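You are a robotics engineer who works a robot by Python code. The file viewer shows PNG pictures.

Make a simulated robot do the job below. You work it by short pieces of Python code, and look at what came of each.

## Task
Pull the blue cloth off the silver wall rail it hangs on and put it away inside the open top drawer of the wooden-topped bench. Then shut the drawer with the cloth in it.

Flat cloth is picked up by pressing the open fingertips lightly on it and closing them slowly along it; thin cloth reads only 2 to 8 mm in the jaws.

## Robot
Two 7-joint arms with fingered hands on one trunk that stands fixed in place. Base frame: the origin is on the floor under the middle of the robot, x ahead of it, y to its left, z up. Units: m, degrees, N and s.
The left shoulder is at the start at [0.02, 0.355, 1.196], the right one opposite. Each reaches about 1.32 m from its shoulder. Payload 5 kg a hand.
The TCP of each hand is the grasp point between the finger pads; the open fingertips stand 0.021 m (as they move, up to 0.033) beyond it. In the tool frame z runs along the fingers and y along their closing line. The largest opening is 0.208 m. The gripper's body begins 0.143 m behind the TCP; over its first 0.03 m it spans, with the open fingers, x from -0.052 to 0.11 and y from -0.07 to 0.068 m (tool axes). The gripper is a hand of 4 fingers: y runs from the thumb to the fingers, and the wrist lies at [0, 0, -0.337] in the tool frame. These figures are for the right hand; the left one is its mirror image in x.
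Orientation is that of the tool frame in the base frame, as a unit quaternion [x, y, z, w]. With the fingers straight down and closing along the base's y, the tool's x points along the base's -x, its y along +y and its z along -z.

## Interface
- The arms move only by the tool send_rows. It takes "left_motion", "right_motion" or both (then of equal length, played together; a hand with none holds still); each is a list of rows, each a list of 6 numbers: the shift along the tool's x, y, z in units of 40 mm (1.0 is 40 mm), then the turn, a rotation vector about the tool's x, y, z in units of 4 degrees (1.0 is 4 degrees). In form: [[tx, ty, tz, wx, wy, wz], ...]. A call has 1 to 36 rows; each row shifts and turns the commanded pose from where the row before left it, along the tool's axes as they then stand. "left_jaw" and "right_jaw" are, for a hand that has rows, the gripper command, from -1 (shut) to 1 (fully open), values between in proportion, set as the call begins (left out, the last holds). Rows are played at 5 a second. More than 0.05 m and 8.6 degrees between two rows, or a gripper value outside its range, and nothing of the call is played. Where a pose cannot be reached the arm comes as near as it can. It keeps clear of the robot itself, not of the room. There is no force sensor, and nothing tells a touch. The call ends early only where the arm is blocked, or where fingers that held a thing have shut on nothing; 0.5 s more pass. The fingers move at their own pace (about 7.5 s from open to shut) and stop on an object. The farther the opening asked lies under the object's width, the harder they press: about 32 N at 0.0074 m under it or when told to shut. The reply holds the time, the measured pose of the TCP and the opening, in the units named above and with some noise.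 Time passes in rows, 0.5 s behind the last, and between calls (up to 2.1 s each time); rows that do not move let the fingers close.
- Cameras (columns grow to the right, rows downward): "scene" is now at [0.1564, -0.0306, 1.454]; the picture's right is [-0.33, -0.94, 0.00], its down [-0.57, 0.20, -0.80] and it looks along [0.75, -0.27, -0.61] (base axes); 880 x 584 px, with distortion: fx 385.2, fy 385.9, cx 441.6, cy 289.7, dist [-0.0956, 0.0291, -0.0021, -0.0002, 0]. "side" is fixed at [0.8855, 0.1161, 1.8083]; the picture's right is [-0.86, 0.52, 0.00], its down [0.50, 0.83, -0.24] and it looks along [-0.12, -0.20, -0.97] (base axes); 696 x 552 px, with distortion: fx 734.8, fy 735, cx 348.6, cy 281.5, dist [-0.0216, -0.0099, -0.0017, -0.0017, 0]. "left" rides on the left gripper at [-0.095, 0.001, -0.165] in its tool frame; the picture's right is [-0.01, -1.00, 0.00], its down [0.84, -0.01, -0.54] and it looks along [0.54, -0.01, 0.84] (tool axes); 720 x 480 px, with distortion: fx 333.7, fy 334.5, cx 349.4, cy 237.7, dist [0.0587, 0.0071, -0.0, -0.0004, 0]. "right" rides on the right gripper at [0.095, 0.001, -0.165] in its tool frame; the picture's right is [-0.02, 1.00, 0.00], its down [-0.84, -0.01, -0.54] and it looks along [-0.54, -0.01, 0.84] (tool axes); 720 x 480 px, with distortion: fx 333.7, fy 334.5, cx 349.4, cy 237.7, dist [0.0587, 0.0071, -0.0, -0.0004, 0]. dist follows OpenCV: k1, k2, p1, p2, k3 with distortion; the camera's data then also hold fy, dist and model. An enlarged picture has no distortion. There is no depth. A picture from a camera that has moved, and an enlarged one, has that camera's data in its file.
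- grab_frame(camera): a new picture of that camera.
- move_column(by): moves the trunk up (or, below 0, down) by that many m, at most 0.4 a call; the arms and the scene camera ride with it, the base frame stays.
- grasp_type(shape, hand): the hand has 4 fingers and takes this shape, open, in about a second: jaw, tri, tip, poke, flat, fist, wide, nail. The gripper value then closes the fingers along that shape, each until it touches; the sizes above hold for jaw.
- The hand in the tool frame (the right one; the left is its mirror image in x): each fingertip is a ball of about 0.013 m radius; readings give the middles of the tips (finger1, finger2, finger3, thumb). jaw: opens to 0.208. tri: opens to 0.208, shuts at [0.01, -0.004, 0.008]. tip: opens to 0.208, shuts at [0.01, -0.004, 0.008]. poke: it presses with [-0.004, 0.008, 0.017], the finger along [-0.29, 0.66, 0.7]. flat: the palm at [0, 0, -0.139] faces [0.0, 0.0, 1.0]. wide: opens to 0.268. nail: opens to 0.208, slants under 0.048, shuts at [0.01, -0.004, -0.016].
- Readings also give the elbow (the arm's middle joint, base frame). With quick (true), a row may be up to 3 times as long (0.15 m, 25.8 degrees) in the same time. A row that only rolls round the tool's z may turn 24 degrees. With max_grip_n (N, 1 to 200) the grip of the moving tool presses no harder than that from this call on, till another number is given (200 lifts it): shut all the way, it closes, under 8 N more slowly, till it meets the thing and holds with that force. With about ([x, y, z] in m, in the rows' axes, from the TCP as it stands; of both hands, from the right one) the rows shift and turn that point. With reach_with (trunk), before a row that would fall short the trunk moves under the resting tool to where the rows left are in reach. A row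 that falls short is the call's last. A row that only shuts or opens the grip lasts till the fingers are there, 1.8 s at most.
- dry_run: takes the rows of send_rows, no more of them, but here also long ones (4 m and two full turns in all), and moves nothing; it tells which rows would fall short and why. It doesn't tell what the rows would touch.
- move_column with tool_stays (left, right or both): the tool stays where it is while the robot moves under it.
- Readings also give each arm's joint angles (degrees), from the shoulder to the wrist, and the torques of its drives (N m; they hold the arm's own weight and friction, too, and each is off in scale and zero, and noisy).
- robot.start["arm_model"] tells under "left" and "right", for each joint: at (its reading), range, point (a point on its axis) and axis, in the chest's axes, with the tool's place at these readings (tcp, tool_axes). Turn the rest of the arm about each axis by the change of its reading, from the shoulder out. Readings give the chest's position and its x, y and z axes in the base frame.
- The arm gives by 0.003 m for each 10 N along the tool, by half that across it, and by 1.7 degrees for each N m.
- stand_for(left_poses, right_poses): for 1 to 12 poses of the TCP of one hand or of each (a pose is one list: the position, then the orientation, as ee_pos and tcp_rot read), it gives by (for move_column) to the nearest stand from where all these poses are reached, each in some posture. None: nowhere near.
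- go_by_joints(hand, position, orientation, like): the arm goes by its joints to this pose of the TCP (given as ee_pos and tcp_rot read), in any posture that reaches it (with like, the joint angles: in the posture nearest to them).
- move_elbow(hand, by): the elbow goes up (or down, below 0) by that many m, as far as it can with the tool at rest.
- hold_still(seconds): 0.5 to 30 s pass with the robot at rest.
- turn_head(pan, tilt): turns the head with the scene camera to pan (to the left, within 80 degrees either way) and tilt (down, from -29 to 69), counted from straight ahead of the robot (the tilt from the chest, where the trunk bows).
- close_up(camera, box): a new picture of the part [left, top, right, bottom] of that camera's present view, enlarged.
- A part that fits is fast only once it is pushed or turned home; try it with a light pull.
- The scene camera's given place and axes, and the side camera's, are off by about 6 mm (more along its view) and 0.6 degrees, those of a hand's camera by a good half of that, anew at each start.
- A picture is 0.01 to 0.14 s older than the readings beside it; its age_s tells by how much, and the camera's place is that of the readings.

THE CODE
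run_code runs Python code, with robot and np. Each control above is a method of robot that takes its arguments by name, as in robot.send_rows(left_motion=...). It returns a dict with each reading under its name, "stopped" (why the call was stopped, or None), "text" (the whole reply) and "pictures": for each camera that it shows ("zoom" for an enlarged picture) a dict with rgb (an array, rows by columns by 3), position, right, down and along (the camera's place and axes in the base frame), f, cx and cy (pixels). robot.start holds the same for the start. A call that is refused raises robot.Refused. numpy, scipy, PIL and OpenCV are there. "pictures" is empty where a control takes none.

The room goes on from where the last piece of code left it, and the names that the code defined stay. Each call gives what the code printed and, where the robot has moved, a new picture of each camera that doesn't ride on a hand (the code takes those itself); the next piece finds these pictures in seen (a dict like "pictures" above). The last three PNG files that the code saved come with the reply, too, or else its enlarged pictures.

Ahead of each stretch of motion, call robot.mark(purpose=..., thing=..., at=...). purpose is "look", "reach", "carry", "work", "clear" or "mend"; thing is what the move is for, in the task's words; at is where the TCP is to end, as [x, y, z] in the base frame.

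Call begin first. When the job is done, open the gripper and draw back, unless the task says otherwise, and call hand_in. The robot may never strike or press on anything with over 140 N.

Request:
begin()

```text
The code runs in /workdir/runs/start0.
time: 0.0
left_ee_pos: [0.3974, 0.2595, 0.4395]
left_tcp_rot: [0.0, 1.0, -0.001, 0.0]
left_opening: 0.2079
left_shape: jaw
left_fingertips: [[-0.0295, 0.1169, 0.0081], [0.0293, 0.1173, 0.0077], [0.0295, -0.1163, 0.0079], [-0.0304, -0.1178, 0.0082]]
left_joint angles: [-13.8, -5.6, -7.9, 117.6, -7.5, -104.5, 94.5]
left_joint torques: [16.28, -9.23, -2.22, 25.64, -0.24, -0.1, -0.04]
left_elbow: [-0.065, 0.3005, 0.6954]
right_ee_pos: [0.6912, -0.4243, 1.0499]
right_tcp_rot: [0.074, 0.997, 0.0, 0.0]
right_opening: 0.208
right_shape: jaw
right_fingertips: [[0.0294, 0.1165, 0.0092], [-0.0288, 0.1163, 0.0091], [-0.0293, -0.1161, 0.0092], [0.0292, -0.1171, 0.008]]
right_joint angles: [90.2, 50.2, -68.1, 97.8, -86.8, 111.7, 146.8]
right_joint torques: [62.77, 5.88, 32.94, -2.39, 0.85, 0.38, -0.1]
right_elbow: [0.3735, -0.7237, 1.2112]
trunk travel left (down, up): [-0.574, 0.047]
chest position: [0.0007, 0.0009, 1.1946]
chest axes: [[1.0, 0.0, -0.0008], [0.0, 1.0, 0.0], [0.0008, 0.0, 1.0]]
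head pan, tilt: [-19.6, 37.3]
at 0 s; pictures: scene, side
```

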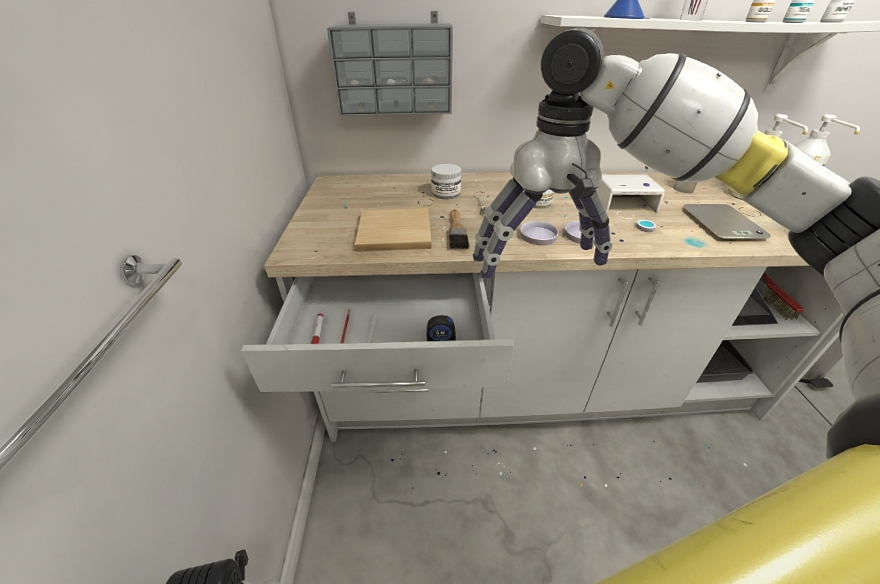

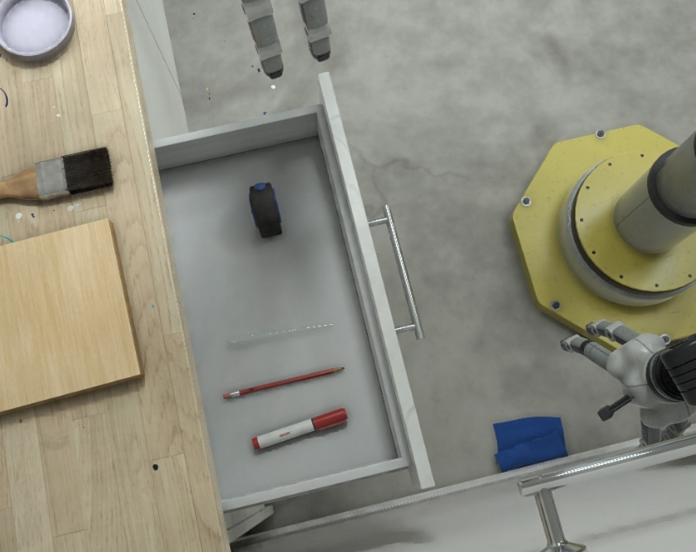

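```python
from PIL import Image
import json
print(robot.start.keys())
print(robot.start['arm_model'])
for k,v in robot.start['pictures'].items():
    print(k,{a:b for a,b in v.items() if a!='rgb'})
r=robot.close_up(camera='side',box=[440,340,696,552])
Image.fromarray(r['pictures']['zoom']['rgb']).save('a.png')
r=robot.grab_frame(camera='left')
print(r['pictures'].keys())
Image.fromarray(r['pictures']['left']['rgb']).save('b.png')
L0=r['pictures']['left']
r=robot.grab_frame(camera='right')
R0=r['pictures']['right']
Image.fromarray(r['pictures']['right']['rgb']).save('c.png')
```

```text
dict_keys(['stopped', 'text', 'time', 'left_ee_pos', 'left_tcp_rot', 'left_opening', 'left_shape', 'left_fingertips', 'left_joint angles', 'left_joint torques', 'left_elbow', 'right_ee_pos', 'right_tcp_rot', 'right_opening', 'right_shape', 'right_fingertips', 'right_joint angles', 'right_joint torques', 'right_elbow', 'trunk travel left (down, up)', 'chest position', 'chest axes', 'head pan, tilt', 'pictures', 'arm_model'])
{'left': {'at': [-13.79, -5.61, -7.92, 117.62, -7.54, -104.47, 94.51], 'range': [[-66.0, 170.0], [-23.0, 147.0], [-147.0, 147.0], [2.0, 144.0], [-164.0, 164.0], [-115.0, 115.0], [-172.0, 172.0]], 'point': [[0.02, 0.2686, 0.0], [0.02, 0.3553, 0.0], [-0.0162, 0.3403, -0.1478], [-0.065, 0.3004, -0.5008], [0.0891, 0.2833, -0.4988], [0.3978, 0.259, -0.4187], [0.3979, 0.259, -0.4737]], 'axis': [[0.0, -1.0, 0.0], [0.9712, 0.0, -0.2384], [0.2372, 0.0978, 0.9665], [-0.1107, -0.9857, 0.1269], [-0.9651, 0.0761, -0.2504], [-0.0786, -0.9969, -0.0001], [-0.0007, 0.0, 1.0]], 'slides': [False, False, False, False, False, False, False], 'tcp': [0.3981, 0.259, -0.7558], 'tool_axes': [[-1.0, 0.0, -0.0007], [0.0, 1.0, 0.0], [0.0007, 0.0, -1.0]]}, 'right': {'at': [90.17, 50.18, -68.12, 97.8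, -86.78, 111.74, 146.77], 'range': [[-66.0, 170.0], [-23.0, 147.0], [-147.0, 147.0], [2.0, 144.0], [-164.0, 164.0], [-115.0, 115.0], [-172.0, 172.0]], 'point': [[0.02, -0.2686, 0.0], [0.02, -0.3553, 0.0], [0.1179, -0.4728, 0.0003], [0.3728, -0.7247, 0.0149], [0.493, -0.6457, 0.0727], [0.6908, -0.424, 0.1914], [0.6908, -0.424, 0.1364]], 'axis': [[0.0, -1.0, 0.0], [0.0029, 0.0, -1.0], [0.6403, -0.7681, 0.0019], [-0.289, -0.2387, 0.9271], [0.6182, 0.6929, 0.3711], [-0.746, 0.6659, -0.0005], [0.0008, 0.0001, -1.0]], 'slides': [False, False, False, False, False, False, False], 'tcp': [0.6911, -0.424, -0.1458], 'tool_axes': [[-0.9889, 0.1483, -0.0008], [0.1483, 0.9889, 0.0003], [0.0008, 0.0001, -1.0]]}}
scene {'position': array([ 0.1564, -0.0306,  1.454 ]), 'right': array([-0.3348, -0.9423,  0.    ]), 'down': array([-0.5714,  0.203 , -0.7951]), 'along': array([ 0.7492, -0.2662, -0.6064]), 'f': 385.2, 'cx': 441.6, 'cy': 289.7, 'fy': 385.9, 'dist': array([-0.0956,  0.0291, -0.0021, -0.0002,  0.    ]), 'model': 'radial', 'age_s': 0.142}
right {'position': array([ 0.597 , -0.4083,  1.216 ]), 'right': array([ 1.616e-01,  9.869e-01, -5.000e-04]), 'down': array([ 0.8311, -0.1358,  0.5393]), 'along': array([ 0.5321, -0.0875, -0.8421]), 'f': 333.7, 'cx': 349.4, 'cy': 237.7, 'fy': 334.5, 'dist': array([ 0.0587,  0.0071, -0.    , -0.0004,  0.    ]), 'model': 'radial', 'age_s': 0.13}
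left {'position': array([0.4917, 0.2593, 0.6052]), 'right': array([ 0.0143, -0.9999,  0.0015]), 'down': array([-0.8428, -0.0113,  0.538 ]), 'along': array([-0.5379, -0.009 , -0.8429]), 'f': 333.7, 'cx': 349.4, 'cy': 237.7, 'fy': 334.5, 'dist': array([ 0.0587,  0.0071, -0.    , -0.0004,  0.    ]), 'model': 'radial', 'age_s': 0.14}
side {'position': array([0.8855, 0.1161, 1.8083]), 'right': array([-0.8569,  0.5155,  0.    ]), 'down': array([ 0.501 ,  0.8327, -0.2357]), 'along': array([-0.1215, -0.202 , -0.9718]), 'f': 734.8, 'cx': 348.6, 'cy': 281.5, 'fy': 735.0, 'dist': array([-0.0216, -0.0099, -0.0017, -0.0017,  0.    ]), 'model': 'radial', 'age_s': 0.129}
dict_keys(['left'])
at 0 s; pictures: a.png, b.png, c.png
```

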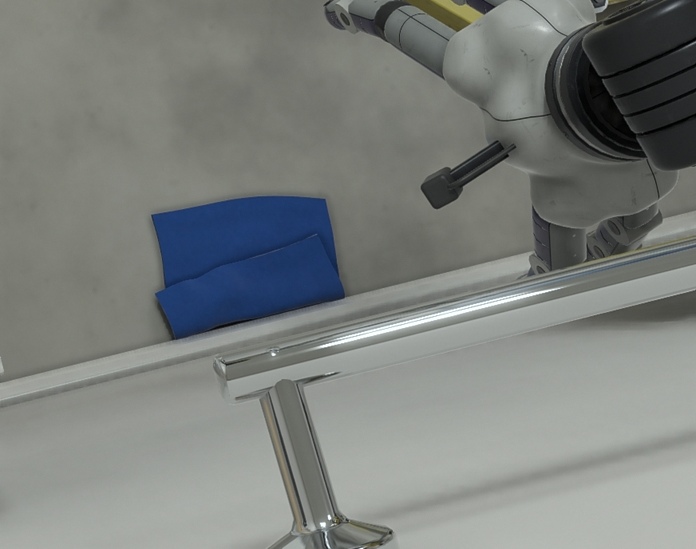

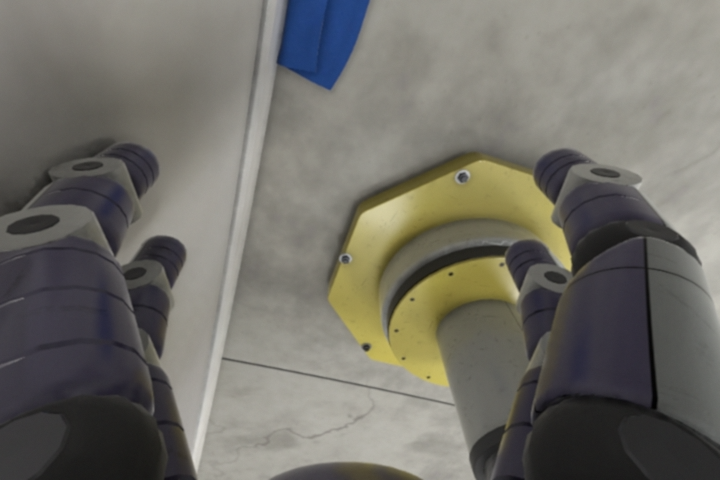

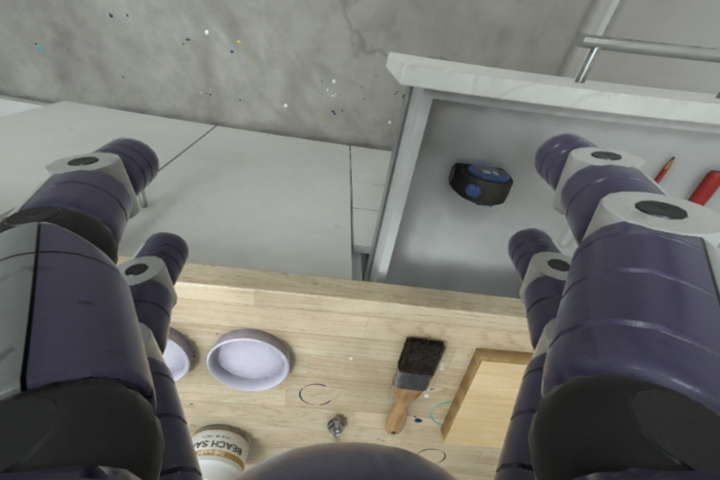

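```python
robot.mark(purpose="look", thing="blue cloth and silver wall rail", at=[0.3974,0.2595,0.4395])
r=robot.turn_head(pan=50,tilt=58)
print(r['text'])
```

```text
time: 1.8
left_ee_pos: [0.3974, 0.2595, 0.4395]
left_tcp_rot: [0.0, 1.0, -0.001, 0.0]
left_opening: 0.2079
left_shape: jaw
left_fingertips: [[-0.0295, 0.1169, 0.0081], [0.0293, 0.1173, 0.0077], [0.0295, -0.1163, 0.0079], [-0.0304, -0.1178, 0.0082]]
left_joint angles: [-13.8, -5.6, -7.9, 117.6, -7.5, -104.5, 94.5]
left_joint torques: [15.89, -8.32, -2.76, 25.76, -0.06, 0.03, -0.05]
left_elbow: [-0.065, 0.3005, 0.6954]
right_ee_pos: [0.6912, -0.4243, 1.0498]
right_tcp_rot: [0.074, 0.997, 0.0, 0.0]
right_opening: 0.208
right_shape: jaw
right_fingertips: [[0.0294, 0.1165, 0.0092], [-0.0288, 0.1163, 0.0091], [-0.0293, -0.1161, 0.0092], [0.0292, -0.1171, 0.008]]
right_joint angles: [90.2, 50.2, -68.1, 97.8, -86.8, 111.7, 146.8]
right_joint torques: [60.34, 8.81, 33.86, -0.51, 0.85, 0.22, -0.15]
right_elbow: [0.3735, -0.7237, 1.2112]
trunk travel left (down, up): [-0.574, 0.047]
chest position: [0.0007, 0.0009, 1.1946]
chest axes: [[1.0, 0.0, -0.0008], [0.0, 1.0, 0.0], [0.0008, 0.0, 1.0]]
head pan, tilt: [49.9, 58.0]
at 2 s; pictures: scene, side
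```

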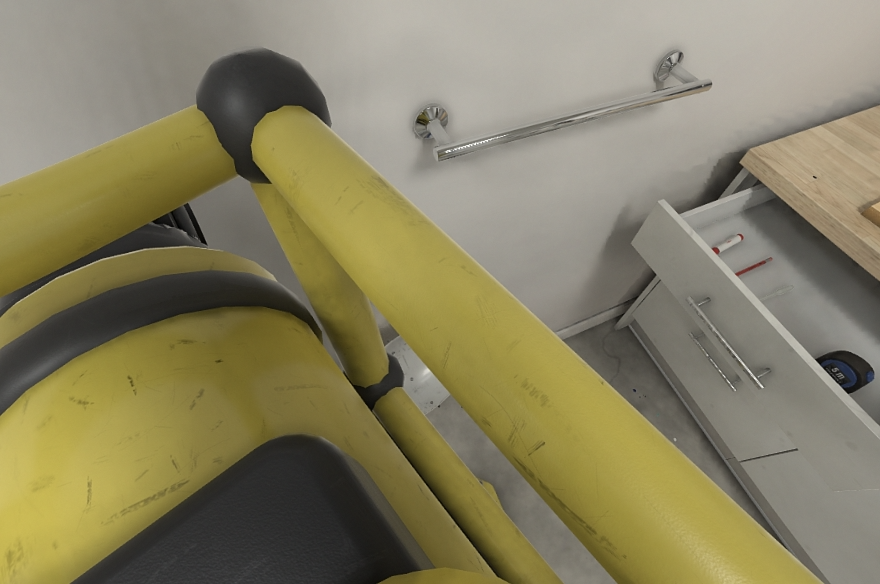

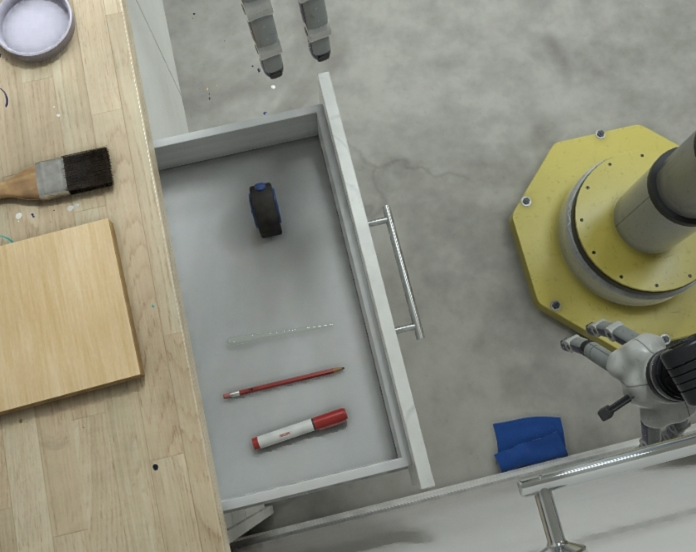

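```python
import cv2
from scipy.spatial.transform import Rotation as Ro
np.set_printoptions(precision=4,suppress=True)
S0=robot.start['pictures']['scene']; D0=robot.start['pictures']['side']; S1=seen['scene']
def Kd(c):
    K=np.array([[c['f'],0,c['cx']],[0,c.get('fy',c['f']),c['cy']],[0,0,1.]])
    d=np.array(c['dist'],float) if c.get('dist') is not None else np.zeros(5)
    return K,d
def ray(c,u,v):
    K,d=Kd(c)
    p=cv2.undistortPointsIter(np.array([[[u,v]]],float),K,d,None,None,(3,100,1e-9))[0,0]
    r=p[0]*np.array(c['right'])+p[1]*np.array(c['down'])+np.array(c['along'])
    return np.array(c['position']),r/np.linalg.norm(r)
def onz(c,u,v,z):
    o,r=ray(c,u,v); return o+r*(z-o[2])/r[2]
def proj(c,P):
    K,d=Kd(c); P=np.atleast_2d(P)-np.array(c['position'])
    Q=np.stack([P@c['right'],P@c['down'],P@c['along']],1)
    return cv2.projectPoints(Q,np.zeros(3),np.zeros(3),K,d)[0][:,0]
def tri(*obs):
    A=np.zeros((3,3));b=np.zeros(3);rs=[]
    for c,u,v in obs:
        o,r=ray(c,u,v);M=np.eye(3)-np.outer(r,r);A+=M;b+=M@o;rs.append((o,M))
    p=np.linalg.solve(A,b)
    return p,[round(float(np.linalg.norm(M@(p-o))),4) for o,M in rs]
for uv in [(494,423),(561,417),(567,455),(502,471),(496,453)]:
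    print('cloth',onz(D0,*uv,0.005))
print('L cloth corner',onz(L0,331,90,0.003), tri((D0,561,417),(L0,331,90)))
print('L cloth corner wall',onz(L0,278,64,0.003), tri((D0,567,455),(L0,278,64)))
print('rail end',tri((D0,521,486),(S0,178,262),(S1,711,85)))
print('rail base', tri((S0,132,270),(S1,668,66)))
print('drawer front L top',tri((D0,434,487),(S0,243,349),(S1,660,201)))
print('drawer front R top',tri((D0,329,72),(S0,513,344),(R0,389,53)))
print('handle L',tri((D0,420,338),(S0,332,385),(S1,689,298)))
print('handle R',tri((D0,386,205),(S0,425,384),(S1,761,387),(R0,583,41)))
print('bench corner',tri((S0,265,265),(S1,749,150)))
print('marker cap',tri((D0,252,443),(S0,321,315),(S1,742,236)))
print('tape',tri((D0,265,208),(S0,441,328),(S1,845,372),(R0,480,184)))
for uv in [(276,64),(256,200),(224,357),(200,470)]:
    print('skirting bottom',onz(L0,*uv,0))
z=robot.close_up(camera='side',box=[470,395,590,490])['pictures']['zoom']; Z1=z
Image.fromarray(z['rgb']).save('a.png')
z=robot.close_up(camera='left',box=[230,0,410,120])['pictures']['zoom']; Z2=z
Image.fromarray(z['rgb']).save('b.png')
z=robot.close_up(camera='side',box=[140,280,440,520])['pictures']['zoom']; Z3=z
Image.fromarray(z['rgb']).save('c.png')
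```

```text
cloth [0.5401 0.2247 0.005 ]
cloth [0.3926 0.2974 0.005 ]
cloth [0.4316 0.3792 0.005 ]
cloth [0.5861 0.3289 0.005 ]
cloth [0.5752 0.2864 0.005 ]
L cloth corner [0.3963 0.2874 0.003 ] (array([0.4081, 0.2878, 0.0676]), [0.0037, 0.0037])
L cloth corner wall [0.4317 0.3707 0.003 ] (array([ 0.4295,  0.3769, -0.0081]), [0.0043, 0.0043])
rail end (array([0.7675, 0.2095, 1.1297]), [0.0066, 0.0078, 0.0013])
rail base (array([0.8428, 0.3078, 1.0914]), [0.0021, 0.0021])
drawer front L top (array([0.815 , 0.1902, 0.8757]), [0.0087, 0.0114, 0.0027])
drawer front R top (array([ 0.6351, -0.3655,  0.8695]), [0.0103, 0.0109, 0.0139])
handle L (array([0.7185, 0.023 , 0.8076]), [0.0045, 0.0083, 0.0039])
handle R (array([ 0.6599, -0.1664,  0.8012]), [0.0065, 0.007, 0.0089, 0.0062])
bench corner (array([1.2273, 0.1533, 0.8257]), [0.002, 0.002])
marker cap (array([0.9883, 0.0249, 0.7832]), [0.0047, 0.0095, 0.0051])
tape (array([ 0.81  , -0.2575,  0.7984]), [0.0079, 0.0083, 0.0061, 0.0085])
skirting bottom [0.4314 0.3744 0.    ]
skirting bottom [0.192  0.4405 0.    ]
skirting bottom [-0.284   0.5891  0.    ]
skirting bottom [-0.8911  0.7761  0.    ]
at 2 s; pictures: a.png, b.png, c.png
```

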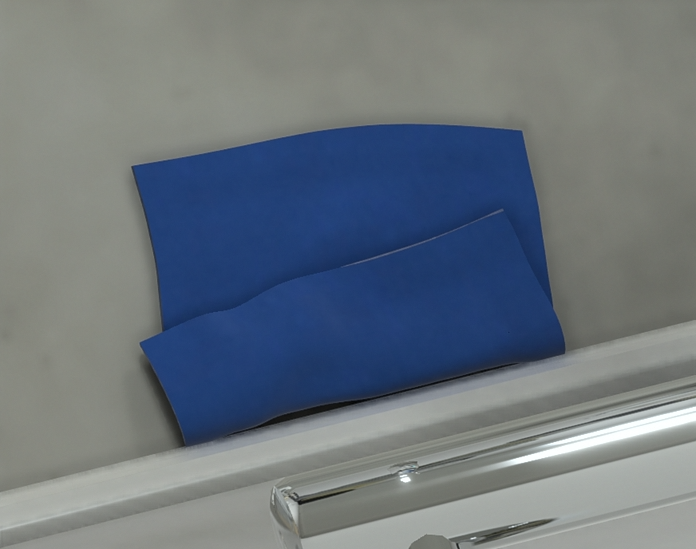

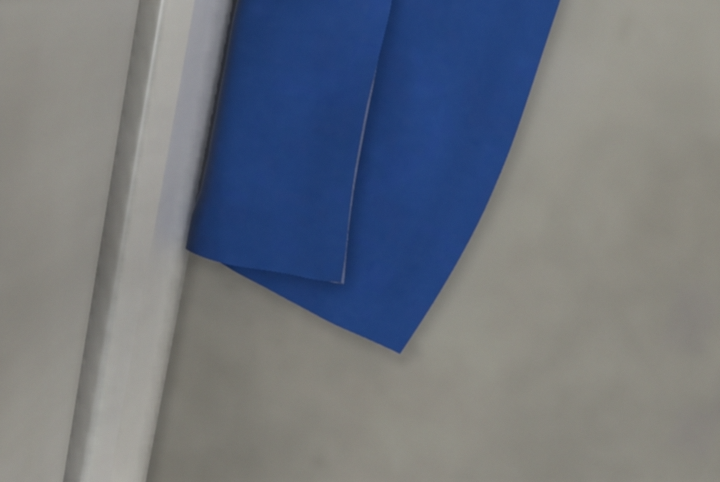

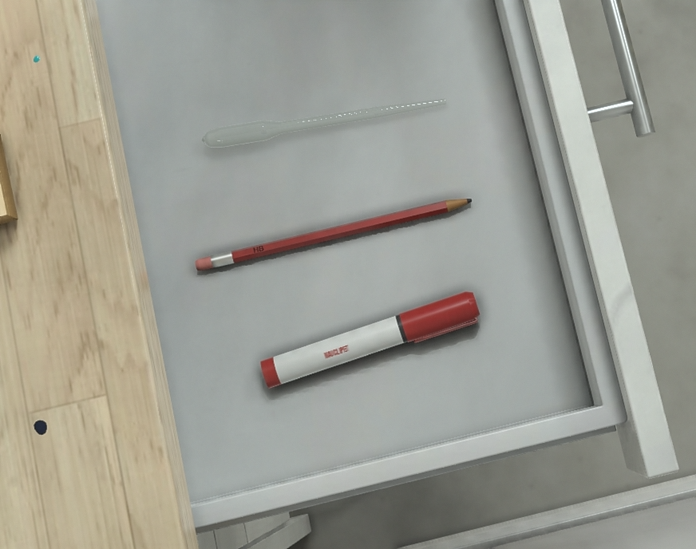

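```python
pts=[onz(Z2,186,252,0),onz(Z2,146,480,0),onz(L0,224,357,0),onz(L0,199,470,0)]
print(np.array(pts))
pd=[onz(Z1,0,492,0),onz(Z1,185,447,0),onz(Z1,566,352,0),onz(Z1,695,321,0),onz(D0,235,538,0)]
print(np.array(pd))
for P in (pts,pd):
    P=np.array(P); m=np.polyfit(P[:,0],P[:,1],1); print(np.degrees(np.arctan(m[0])),m)
th=np.radians(-17.0)
A=np.array([np.cos(th),np.sin(th),0]);B=np.array([-np.sin(th),np.cos(th),0]);Zu=np.array([0,0,1.])
def ab(p): p=np.array(p); return np.array([p@A,p@B,p[2]])
def W(a,b,z): return a*A+b*B+z*Zu
def onb(c,u,v,b):
    o,r=ray(c,u,v); return o+r*(b-o@B)/(r@B)
def ona(c,u,v,a):
    o,r=ray(c,u,v); return o+r*(a-o@A)/(r@A)
print([ab(p) for p in pts],[ab(p) for p in pd])
b0=ab(pts[0])[1]
t=onb(Z2,120,240,b0);print('skirt top front',ab(t)); print('wall',ab(onz(Z2,99,240,t[2])))
for uv in [(400,352),(343,283),(187,248),(225,264),(558,2),(390,2)]: print('L',uv,ab(onz(Z2,*uv,0.004)))
for uv in [(132,166),(380,124),(522,131),(565,352),(502,209),(140,343),(186,446),(340,268),(250,298)]: print('D',uv,ab(onz(Z1,*uv,0.004)))
AM=robot.start['arm_model']
def fk(hand,q,chest=None,axes=None):
    m=AM[hand]; R=np.eye(3); t=np.zeros(3); out=[]
    for i in range(7):
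        p=np.array(m['point'][i]); ax=np.array(m['axis'][i]); ax=ax/np.linalg.norm(ax)
        out.append(R@p+t)
        Ri=Ro.from_rotvec(ax*np.radians(q[i]-m['at'][i])).as_matrix()
        t=R@(p-Ri@p)+t; R=R@Ri
    tcp=R@np.array(m['tcp'])+t; T=R@np.array(m['tool_axes']).T
    c=np.array([0.0007,0.0009,1.1946]) if chest is None else np.array(chest)
    C=np.eye(3) if axes is None else np.array(axes).T
    return np.array(out)@C.T+c, C@tcp+c, C@T
print(fk('left',robot.start['left_joint angles']))
Rg=np.stack([B,A,-Zu],1); qg=Ro.from_matrix(Rg).as_quat(); print(np.linalg.det(Rg),qg)
print(robot.stand_for(left_poses=[list(W(0.376,0.42,0.015))+list(qg)])['text'])
print(robot.stand_for(left_poses=[list(W(0.376,0.42,0.015))+list(qg),list(W(0.86,0.13,1.1))+list(qg),list(W(0.86,0.13,0.85))+list(qg)])['text'])
z=robot.close_up(camera='side',box=[540,290,696,460])['pictures']['zoom']; Z4=z
Image.fromarray(z['rgb']).save('a.png')
Image.fromarray(S0['rgb'][0:320,440:880]).resize((1320,960),Image.LANCZOS).save('b.png')
```

```text
[[ 0.4314  0.3739  0.    ]
 [ 0.3421  0.4003  0.    ]
 [-0.284   0.5891  0.    ]
 [-0.8909  0.7795  0.    ]]
[[0.6642 0.308  0.    ]
 [0.5881 0.3326 0.    ]
 [0.4296 0.383  0.    ]
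 [0.3759 0.4005 0.    ]
 [1.2062 0.1334 0.    ]]
-17.037764619764722 [-0.3065  0.505 ]
-17.828327218238602 [-0.3216  0.5214]
[array([0.3033, 0.4837, 0.    ]), array([0.2101, 0.4828, 0.    ]), array([-0.4438,  0.4803,  0.    ]), array([-1.0799,  0.485 ,  0.    ])] [array([0.5452, 0.4887, 0.    ]), array([0.4652, 0.49  , 0.    ]), array([0.2989, 0.4918, 0.    ]), array([0.2424, 0.4929, 0.    ]), array([1.1144, 0.4802, 0.    ])]
skirt top front [0.3203 0.4837 0.133 ]
wall [0.3183 0.4899 0.133 ]
L (400, 352) [0.2944 0.3918 0.004 ]
L (343, 283) [0.3122 0.4208 0.004 ]
L (187, 248) [0.3054 0.483  0.004 ]
L (225, 264) [0.3044 0.4674 0.004 ]
L (558, 2) [0.4262 0.3697 0.004 ]
L (390, 2) [0.4074 0.4282 0.004 ]
D (132, 166) [0.4543 0.3742 0.004 ]
D (380, 124) [0.3473 0.3829 0.004 ]
D (522, 131) [0.2898 0.4002 0.004 ]
D (565, 352) [0.3004 0.4915 0.004 ]
D (502, 209) [0.308  0.4291 0.004 ]
D (140, 343) [0.472  0.4448 0.004 ]
D (186, 446) [0.4654 0.4895 0.004 ]
D (340, 268) [0.3815 0.4358 0.004 ]
D (250, 298) [0.4219 0.4384 0.004 ]
(array([[ 0.0207,  0.2695,  1.1946],
       [ 0.0207,  0.3562,  1.1946],
       [-0.0155,  0.3412,  1.0468],
       [-0.0644,  0.3014,  0.6938],
       [ 0.0897,  0.2843,  0.6957],
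       [ 0.3985,  0.2601,  0.7756],
       [ 0.3985,  0.2601,  0.7206]]), array([0.3984, 0.26  , 0.4385]), array([[-1.    ,  0.0001, -0.0004],
       [ 0.0001,  1.    , -0.0003],
       [ 0.0004, -0.0003, -1.    ]]))
0.9999999999999999 [0.8039 0.5948 0.     0.    ]
by: -0.2
by: None
at 2 s; pictures: scene, side, a.png, b.png
```

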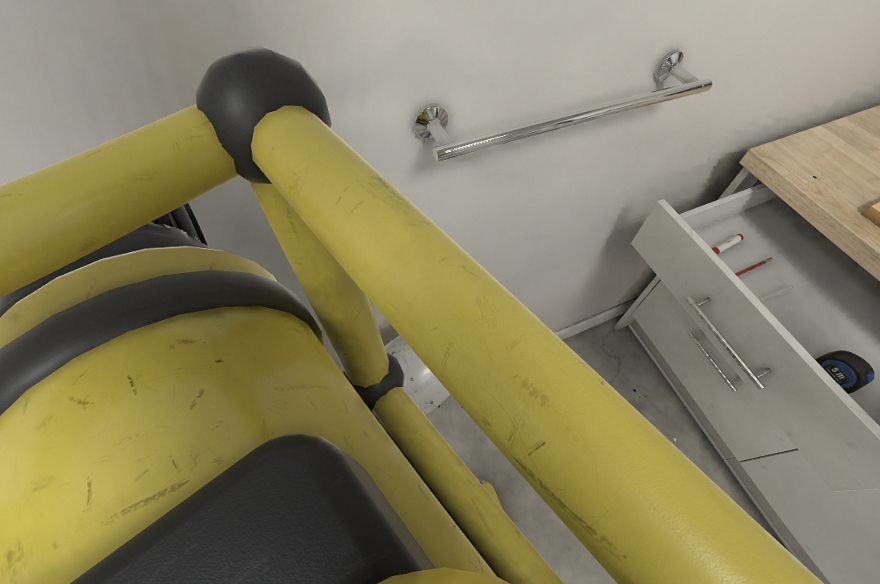

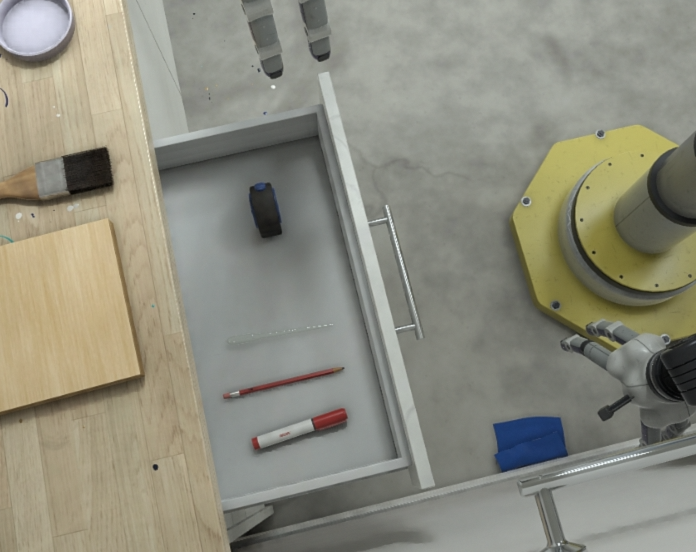

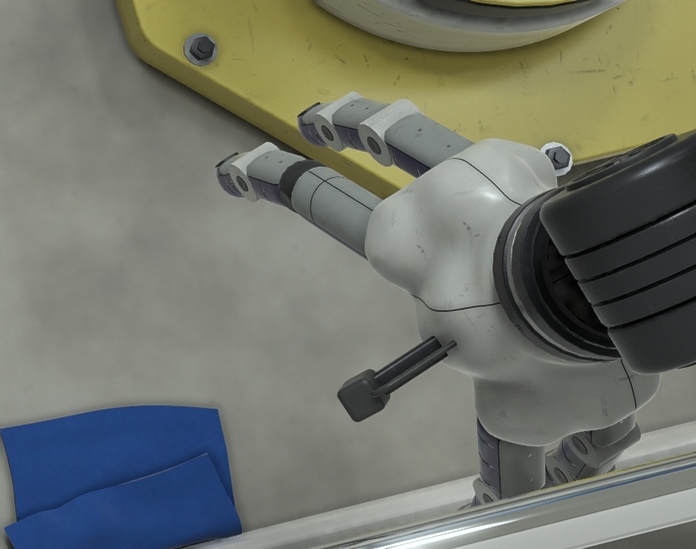

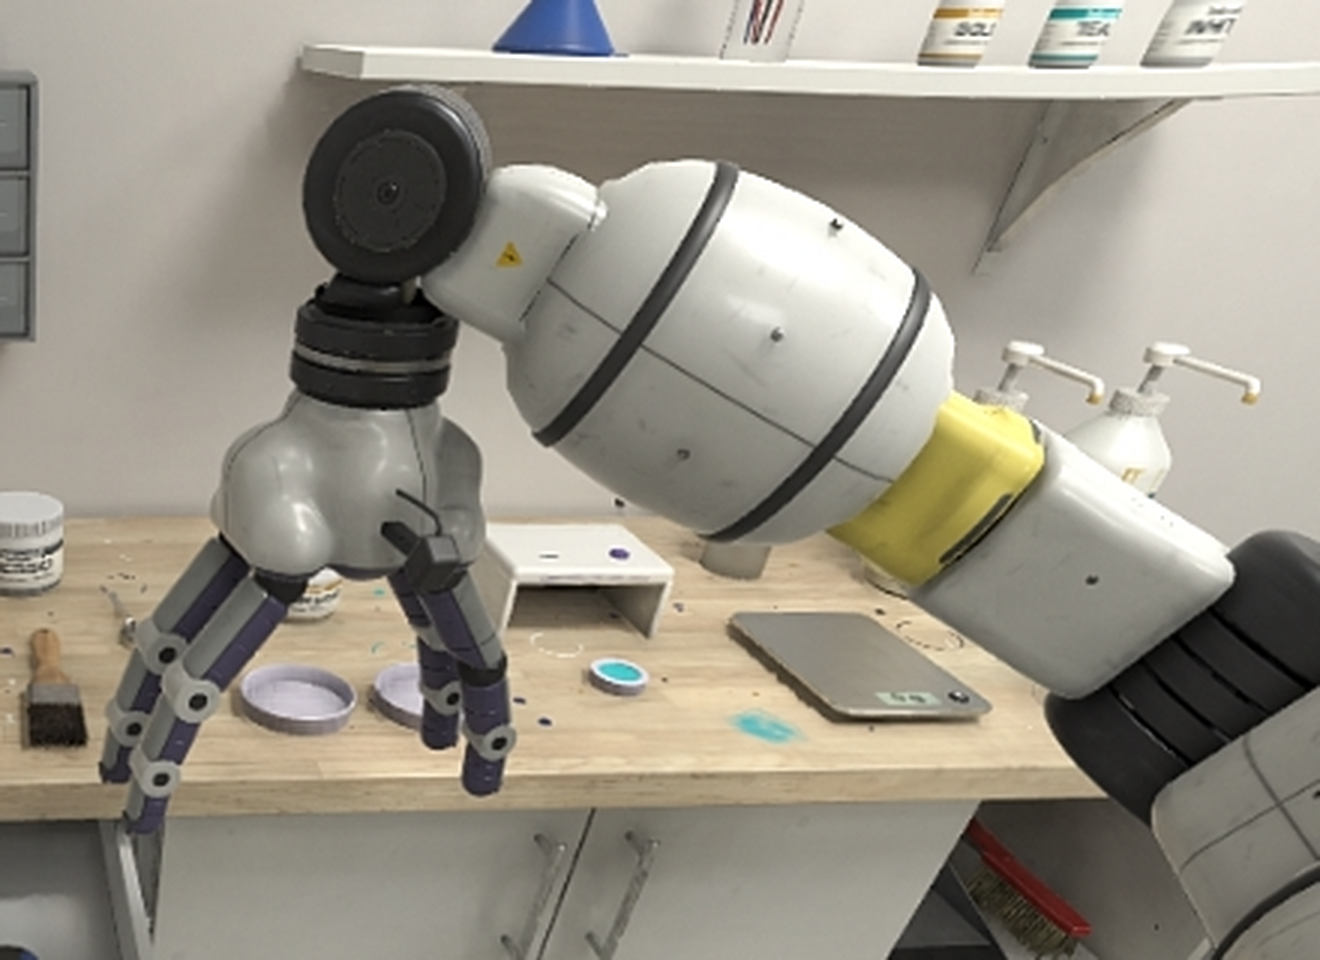

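```python
from scipy.spatial.transform import Slerp
from scipy.interpolate import CubicSpline, PchipInterpolator
from scipy.optimize import least_squares
last=robot.start
def pose(r,h): return np.array(r[h+'_ee_pos'],float), Ro.from_quat(r[h+'_tcp_rot'])
def rows_from(p0,R0_,poses):
    rows=[];p,R=p0,R0_
    for p1,R1 in poses:
        rows.append(list(R.inv().apply(p1-p)/0.04)+list(np.degrees((R.inv()*R1).as_rotvec())/4))
        p,R=p1,R1
    return [[float(x) for x in r] for r in rows]
def line(p0,Ra,p1,Rb,n,ease=True):
    s=np.arange(1,n+1)/n
    if ease: s=0.5*s+0.5*(3*s**2-2*s**3)
    sl=Slerp([0,1],Ro.concatenate([Ra,Rb]))
    return [(p0+(p1-p0)*t,sl(min(t,1))) for t in s]
RG=Ro.from_rotvec(A*np.radians(2))*Ro.from_matrix(Rg)
print(RG.as_matrix().T@np.stack([A,B,Zu],1))
p0,Rl=pose(last,'left')
ps=line(p0,Rl,W(0.38,0.42,0.02),RG,24)
print(robot.dry_run(left_motion=rows_from(p0,Rl,ps))['text'])
def ik(hand,p,R,q0,chest=None,w=0.0005):
    lo,hi=np.array(AM[hand]['range']).T
    def f(q):
        _,t,T=fk(hand,q,chest)
        return np.r_[(t-p)*10,(Ro.from_matrix(T)*R.inv()).as_rotvec()*3,w*(q-q0)]
    s=least_squares(f,np.clip(q0,lo+.01,hi-.01),bounds=(lo,hi))
    return s.x,np.linalg.norm(s.fun[:6])
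for dz in (0,-0.1,-0.2):
    q=np.array(last['left_joint angles'],float);ch=[0.0007,0.0009,1.1946+dz]
    for p,R in ps[8:]: q,e=ik('left',p,R,q,ch)
    J,_,_=fk('left',q,ch); print(dz,q.round(1),round(e,4),ab(J[3]),ab(J[5]))
for z in (0.02,0.1,0.15,0.2):
    print(z,robot.stand_for(left_poses=[list(W(0.38,0.42,z))+list(RG.as_quat())])['text'])
```

```text
[[-0.      0.9994  0.0349]
 [ 1.     -0.      0.    ]
 [-0.      0.0349 -0.9994]]
every row is in reach
left fingertips at the last pose, as now bent (base frame): [[0.59, 0.229, 0.011], [0.607, 0.285, 0.013], [0.383, 0.353, 0.014], [0.366, 0.297, 0.011]]
0 [ 16.    5.1 -36.8  33.6  16.4 -45.4   6.1] 0.0001 [0.0705 0.4183 0.713 ] [0.3799 0.4082 0.3569]
-0.1 [  8.2  13.8 -37.   63.2  15.8 -63.1  11.8] 0.0 [-0.017   0.4721  0.6039] [0.3799 0.4082 0.3569]
-0.2 [  5.1  18.8 -35.8  81.5  16.9 -75.9  14.6] 0.0 [-0.0557  0.5057  0.5099] [0.3799 0.4082 0.3569]
0.02 by: -0.2
0.1 by: -0.2
0.15 by: -0.1
0.2 by: -0.1
at 2 s; pictures: scene, side
```

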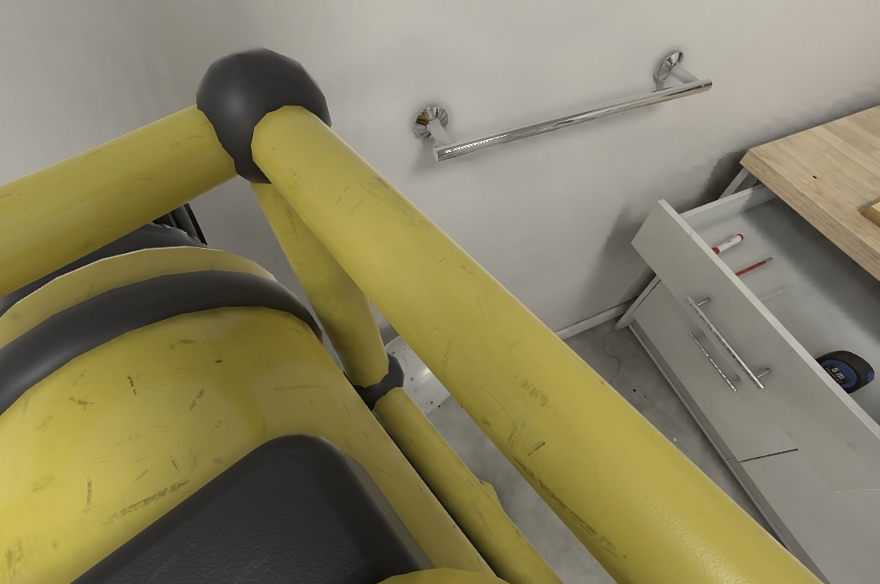

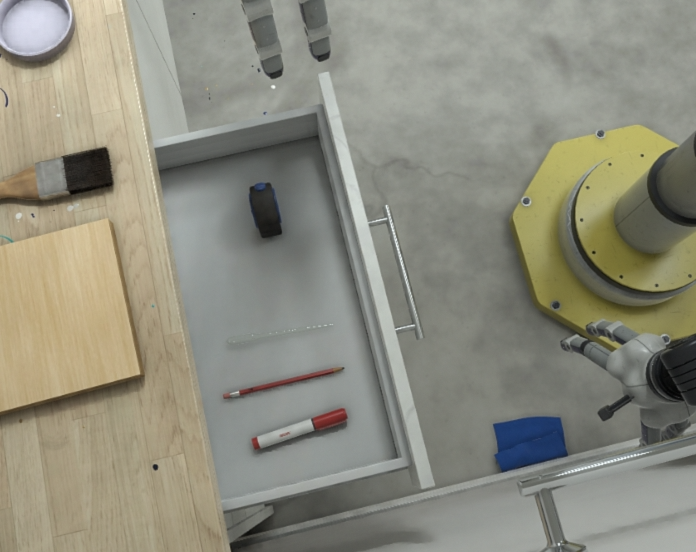

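```python
def st(r,h='left'):
    p,R=pose(r,h)
    print('t',r['time'],'stop',r['stopped'],'| tcp',ab(p),'open',r[h+'_opening'],'elbow',ab(r[h+'_elbow']),'\n  q',r[h+'_joint angles'],'tau',r[h+'_joint torques'],'chest',r['chest position'],'\n  tips',r[h+'_fingertips'])
def spline(pts,n,ts=None):
    pts=np.array(pts)
    if ts is None:
        d=np.r_[0,np.cumsum(np.linalg.norm(np.diff(pts,axis=0),axis=1))]; ts=d/d[-1]
    return PchipInterpolator(ts,pts)(np.arange(1,n+1)/n)
cmd={'left':pose(last,'left'),'right':pose(last,'right')}
def go(h,ps,jaw=None,**kw):
    global last
    a={h+'_motion':rows_from(*cmd[h],ps)}
    if jaw is not None: a[h+'_jaw']=jaw
    last=robot.send_rows(**a,**kw)
    cmd[h]=ps[-1] if not last['stopped'] else pose(last,h)
    st(last,h); return last
n=16
P=spline([ab(p0),[0.312,0.350,0.40],[0.345,0.360,0.28],[0.375,0.395,0.17]],n,[0,0.17,0.6,1])
sl=Slerp([0,1],Ro.concatenate([Rl,RG]))
fr=np.cumsum([0.3,0.7]+[1]*13+[0.6]);fr/=fr[-1]
path=[(W(*p),sl(min(f,1))) for p,f in zip(P,fr)]
print(np.abs(np.array(rows_from(p0,Rl,path))).max(0))
robot.mark(purpose="reach",thing="blue cloth",at=list(W(0.38,0.42,0.025)))
r=go('left',path[:8],jaw=0.0)
if ab(r['left_elbow'])[1]<0.345 and not r['stopped']:
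    r=go('left',path[8:])
L1=robot.grab_frame(camera='left')['pictures']['left']
Image.fromarray(L1['rgb']).save('a.png')
```

```text
[0.1576 0.1914 0.4499 0.0333 0.0255 1.832 ]
t 4.0 stop None | tcp [0.337  0.3545 0.3081] open 0.0942 elbow [-0.1272  0.3952  0.685 ] 
  q [-6.9, 7.9, -22.0, 98.5, 3.5, -90.0, 61.4] tau [20.82, -3.86, 3.82, 26.0, -0.32, -0.01, 0.11] chest [0.0006, 0.0009, 1.195] 
  tips [[-0.0294, 0.0556, 0.0081], [0.0289, 0.0565, 0.0078], [0.0285, -0.0561, 0.008], [-0.0299, -0.0635, 0.0083]]
at 4 s; pictures: scene, side, a.png
```

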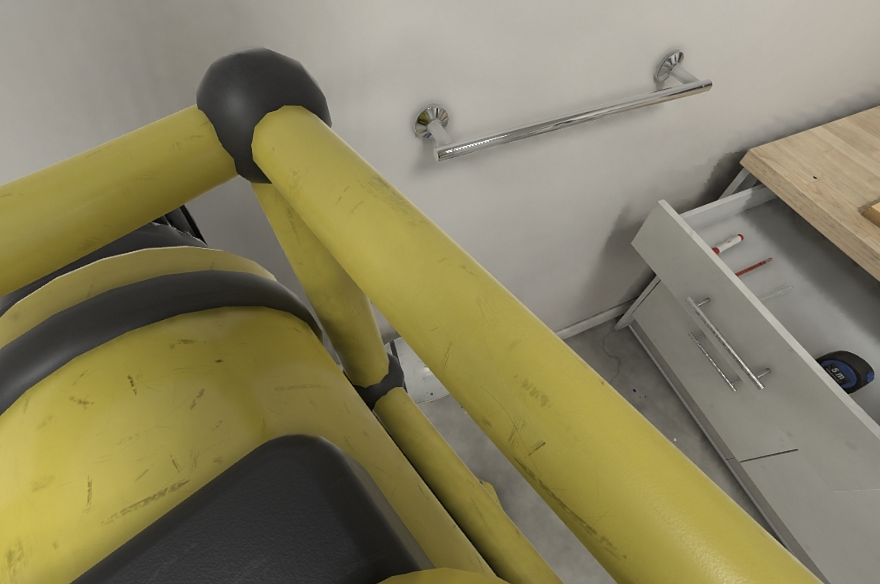

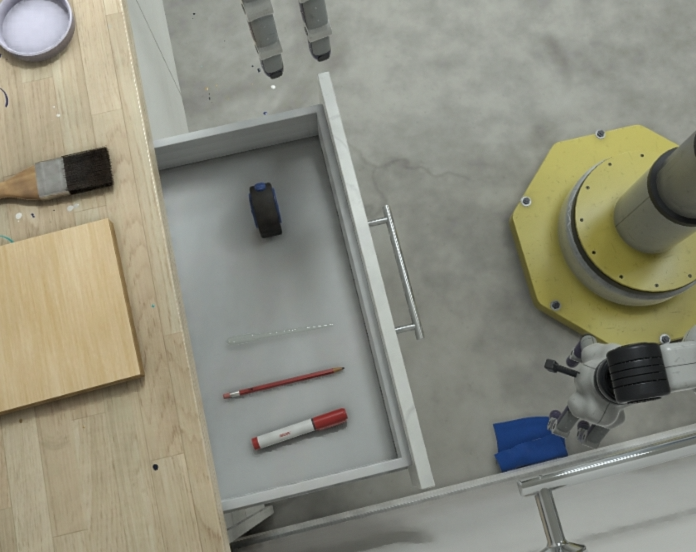

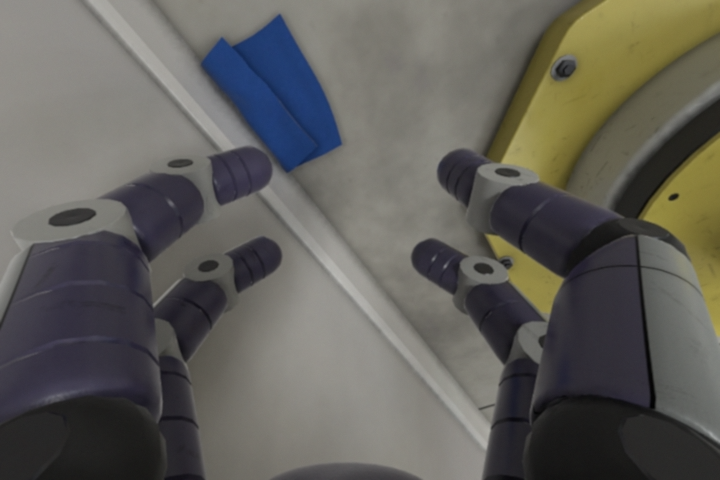

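```python
def jac(hand,q):
    _,t,T=fk(hand,q);J=np.zeros((6,7))
    for i in range(7):
        d=np.zeros(7);d[i]=0.01
        _,t2,T2=fk(hand,q+d)
        J[:,i]=np.r_[t2-t,Ro.from_matrix(T2@T.T).as_rotvec()]/np.radians(0.01)
    return J
def follow(hand,q,ps,sub=3):
    q=np.array(q,float);out=[]
    for p,R in ps:
        for k in range(sub):
            _,t,T=fk(hand,q);e=np.r_[p-t,(R*Ro.from_matrix(T).inv()).as_rotvec()]
            J=jac(hand,q); q=q+np.degrees(J.T@np.linalg.solve(J@J.T+1e-5*np.eye(6),e))
        out.append(q.copy())
    return np.array(out)
Q=follow('left',robot.start['left_joint angles'],path[:8]); print(Q[-1].round(1),ab(fk('left',Q[-1])[0][3]))
Q=follow('left',last['left_joint angles'],path[8:]); print(Q[-1].round(1),ab(fk('left',Q[-1])[0][3]))
def ik_elb(hand,p,R,q0,eb,chest=None):
    lo,hi=np.array(AM[hand]['range']).T
    def f(q):
        J,t,T=fk(hand,q,chest)
        return np.r_[(t-p)*10,(Ro.from_matrix(T)*R.inv()).as_rotvec()*3,(J[3]@B-eb)]
    s=least_squares(f,np.clip(q0,lo+.01,hi-.01),bounds=(lo,hi))
    return s.x,np.linalg.norm(s.fun[:6])
qn=np.array(last['left_joint angles'],float)
for eb in (0.25,0.28,0.31):
    q,e=ik_elb('left',W(0.38,0.41,0.11),RG,qn,eb)
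    Q=follow('left',q,line(W(0.38,0.41,0.11),RG,W(0.38,0.42,0.02),RG,5))
    print(eb,q.round(1),round(e,4),ab(fk('left',q)[0][3]),'->',Q[-1].round(1),ab(fk('left',Q[-1])[0][3]))
    if eb==0.28:
        for s in np.linspace(0,1,6):
            J,t,T=fk('left',qn+(q-qn)*s); print('   ',ab(t),ab(J[5]),ab(J[3]))
Z5=robot.close_up(camera='left',box=[140,0,410,180])['pictures']['zoom']
Image.fromarray(Z5['rgb']).save('a.png')
```

```text
[ -7.    8.3 -22.   98.9   4.2 -89.9  61.6] [-0.1278  0.3963  0.688 ]
[  6.2  16.3 -38.9  74.   15.6 -70.   16.1] [-0.0408  0.4859  0.7049]
0.25 [  3.2 -14.8  15.3  61.2 -19.4 -60.8 -22.5] 0.0 [0.0119 0.25   0.7022] -> [ 13.4  -9.4  16.3  33.6 -20.5 -44.9 -16.5] [0.0818 0.3212 0.7121]
0.28 [  2.3 -10.4   7.   61.2 -14.1 -62.2 -17.2] 0.0 [-0.0039  0.28    0.6945] -> [ 12.9  -7.1   7.9  33.6 -14.7 -45.6 -13. ] [0.0747 0.3352 0.7092]
    [0.337  0.3557 0.3062] [0.3414 0.3484 0.6432] [-0.1263  0.3927  0.6875]
    [0.3674 0.3934 0.2698] [0.3641 0.3777 0.6065] [-0.1012  0.3702  0.6845]
    [0.3845 0.4215 0.2316] [0.3782 0.4003 0.5679] [-0.0762  0.3477  0.6837]
    [0.3904 0.4357 0.1915] [0.3845 0.4128 0.5278] [-0.0516  0.3251  0.6852]
    [0.3879 0.4327 0.1504] [0.3845 0.4128 0.4869] [-0.0274  0.3026  0.6888]
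    [0.38 0.41 0.11] [0.3799 0.3982 0.4469] [-0.0039  0.28    0.6945]
0.31 [  2.1  -6.2  -0.4  61.2  -9.1 -63.1 -12.2] 0.0 [-0.0149  0.31    0.6898] -> [ 12.7  -4.8   0.2  33.6  -9.3 -46.1  -9.7] [0.0698 0.349  0.7075]
at 4 s; pictures: a.png
```

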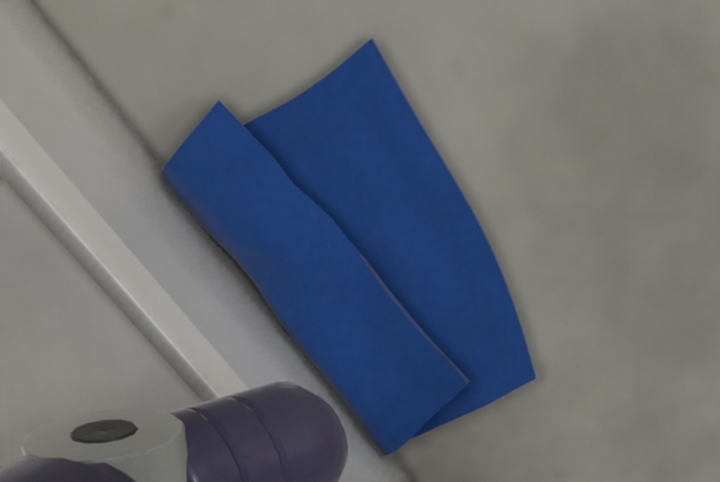

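```python
HP=np.array([[sx*0.045,sy*0.075,0.008] for sx in(-1,1) for sy in(-1,1)]+[[sx*0.048,sy*0.11,-0.07] for sx in(-1,1) for sy in(-1,1)]+[[sx*0.056,sy*0.074,-0.17] for sx in(-1,1) for sy in(-1,1)]+[[-0.115,0,-0.165]])
for tb,eb in ((0.39,0.28),(0.37,0.27),(0.36,0.26),(0.35,0.25)):
    q,e=ik_elb('left',W(0.375,tb,0.14),RG,qn,eb)
    mx=[]
    for s in np.linspace(0,1,11):
        J,t,T=fk('left',qn+(q-qn)*s); mx.append(((HP@T.T+t)@B).max())
    Q=follow('left',q,line(W(0.375,tb,0.14),RG,W(0.38,0.425,0.02),RG,6))
    print(tb,q.round(1),np.round(mx,3),'->',Q[-1].round(1),ab(fk('left',Q[-1])[0][3]))
for uv in [(373,39),(535,377),(470,215),(468,381),(388,455),(163,173),(219,101),(330,218),(245,124),(412,437)]: print(uv,ab(onz(Z5,*uv,0.003)))
print(ab(tri((Z5,535,377),(Z2,400,352))[0]),ab(tri((Z5,468,381),(Z2,343,283))[0]),ab(tri((Z5,388,455),(Z2,187,248))[0]))
```

```text
0.39 [ -1.   -8.9   0.9  68.4 -11.8 -67.1 -13.5] [0.472 0.482 0.489 0.494 0.496 0.495 0.491 0.483 0.471 0.455 0.44 ] -> [ 12.9  -5.2   2.6  33.4 -10.6 -46.  -11.1] [0.0718 0.3476 0.7081]
0.37 [ -1.5  -9.9  -0.   68.5 -12.8 -66.9 -12.2] [0.472 0.48  0.485 0.488 0.488 0.485 0.479 0.469 0.455 0.437 0.42 ] -> [ 12.9  -5.2   2.4  33.4 -10.4 -46.  -11. ] [0.0716 0.348  0.7081]
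0.36 [ -1.7 -11.1   0.6  68.5 -14.1 -66.7 -12.4] [0.472 0.479 0.484 0.487 0.486 0.482 0.475 0.464 0.449 0.429 0.41 ] -> [ 12.9  -5.4   3.3  33.4 -11.1 -45.9 -11.4] [0.0722 0.3463 0.7083]
0.35 [ -2.  -12.2   1.2  68.5 -15.4 -66.4 -12.5] [0.472 0.479 0.483 0.485 0.484 0.479 0.471 0.459 0.442 0.421 0.4  ] -> [ 12.9  -5.7   4.3  33.4 -11.8 -45.9 -11.8] [0.0728 0.3445 0.7085]
(373, 39) [0.458  0.3723 0.003 ]
(535, 377) [0.2967 0.3969 0.003 ]
(470, 215) [0.3784 0.3789 0.003 ]
(468, 381) [0.3142 0.4275 0.003 ]
(388, 455) [0.3049 0.4892 0.003 ]
(163, 173) [0.4715 0.4878 0.003 ]
(219, 101) [0.478  0.4449 0.003 ]
(330, 218) [0.414  0.4355 0.003 ]
(245, 124) [0.465  0.4416 0.003 ]
(412, 437) [0.3059 0.4715 0.003 ]
[0.299  0.3926 0.0195] [0.3172 0.4204 0.0262] [0.3092 0.4802 0.0244]
at 4 s; pictures: none, as the robot has not moved
```

```python
tp=W(0.38,0.35,0.14)
q,e=ik_elb('left',tp,RG,qn,0.24)
last=robot.go_by_joints(hand='left',position=[float(x) for x in tp],orientation=[float(x) for x in RG.as_quat()],like=[float(x) for x in q])
st(last); print(q)
cmd['left']=(tp,RG)
L2=robot.grab_frame(camera='left')['pictures']['left']
Image.fromarray(L2['rgb']).save('a.png')
Z6=robot.close_up(camera='left',box=[200,60,500,260])['pictures']['zoom']
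Image.fromarray(Z6['rgb']).save('b.png')
```

```text
t 6.8 stop None | tcp [0.3807 0.35   0.1396] open 0.104 elbow [-0.0219  0.2452  0.6994] 
  q [-1.2, -13.4, 3.2, 67.8, -16.5, -65.8, -13.8] tau [24.72, -15.2, -5.35, 22.41, -0.27, -0.13, 0.05] chest [0.0006, 0.001, 1.1945] 
  tips [[-0.029, 0.0643, 0.0083], [0.0292, 0.0643, 0.0082], [0.0291, -0.0647, 0.0084], [-0.0295, -0.0652, 0.0092]]
[ -1.3193 -13.8184   3.6562  67.8702 -17.1074 -65.8541 -14.1002]
at 7 s; pictures: scene, side, a.png, b.png
```

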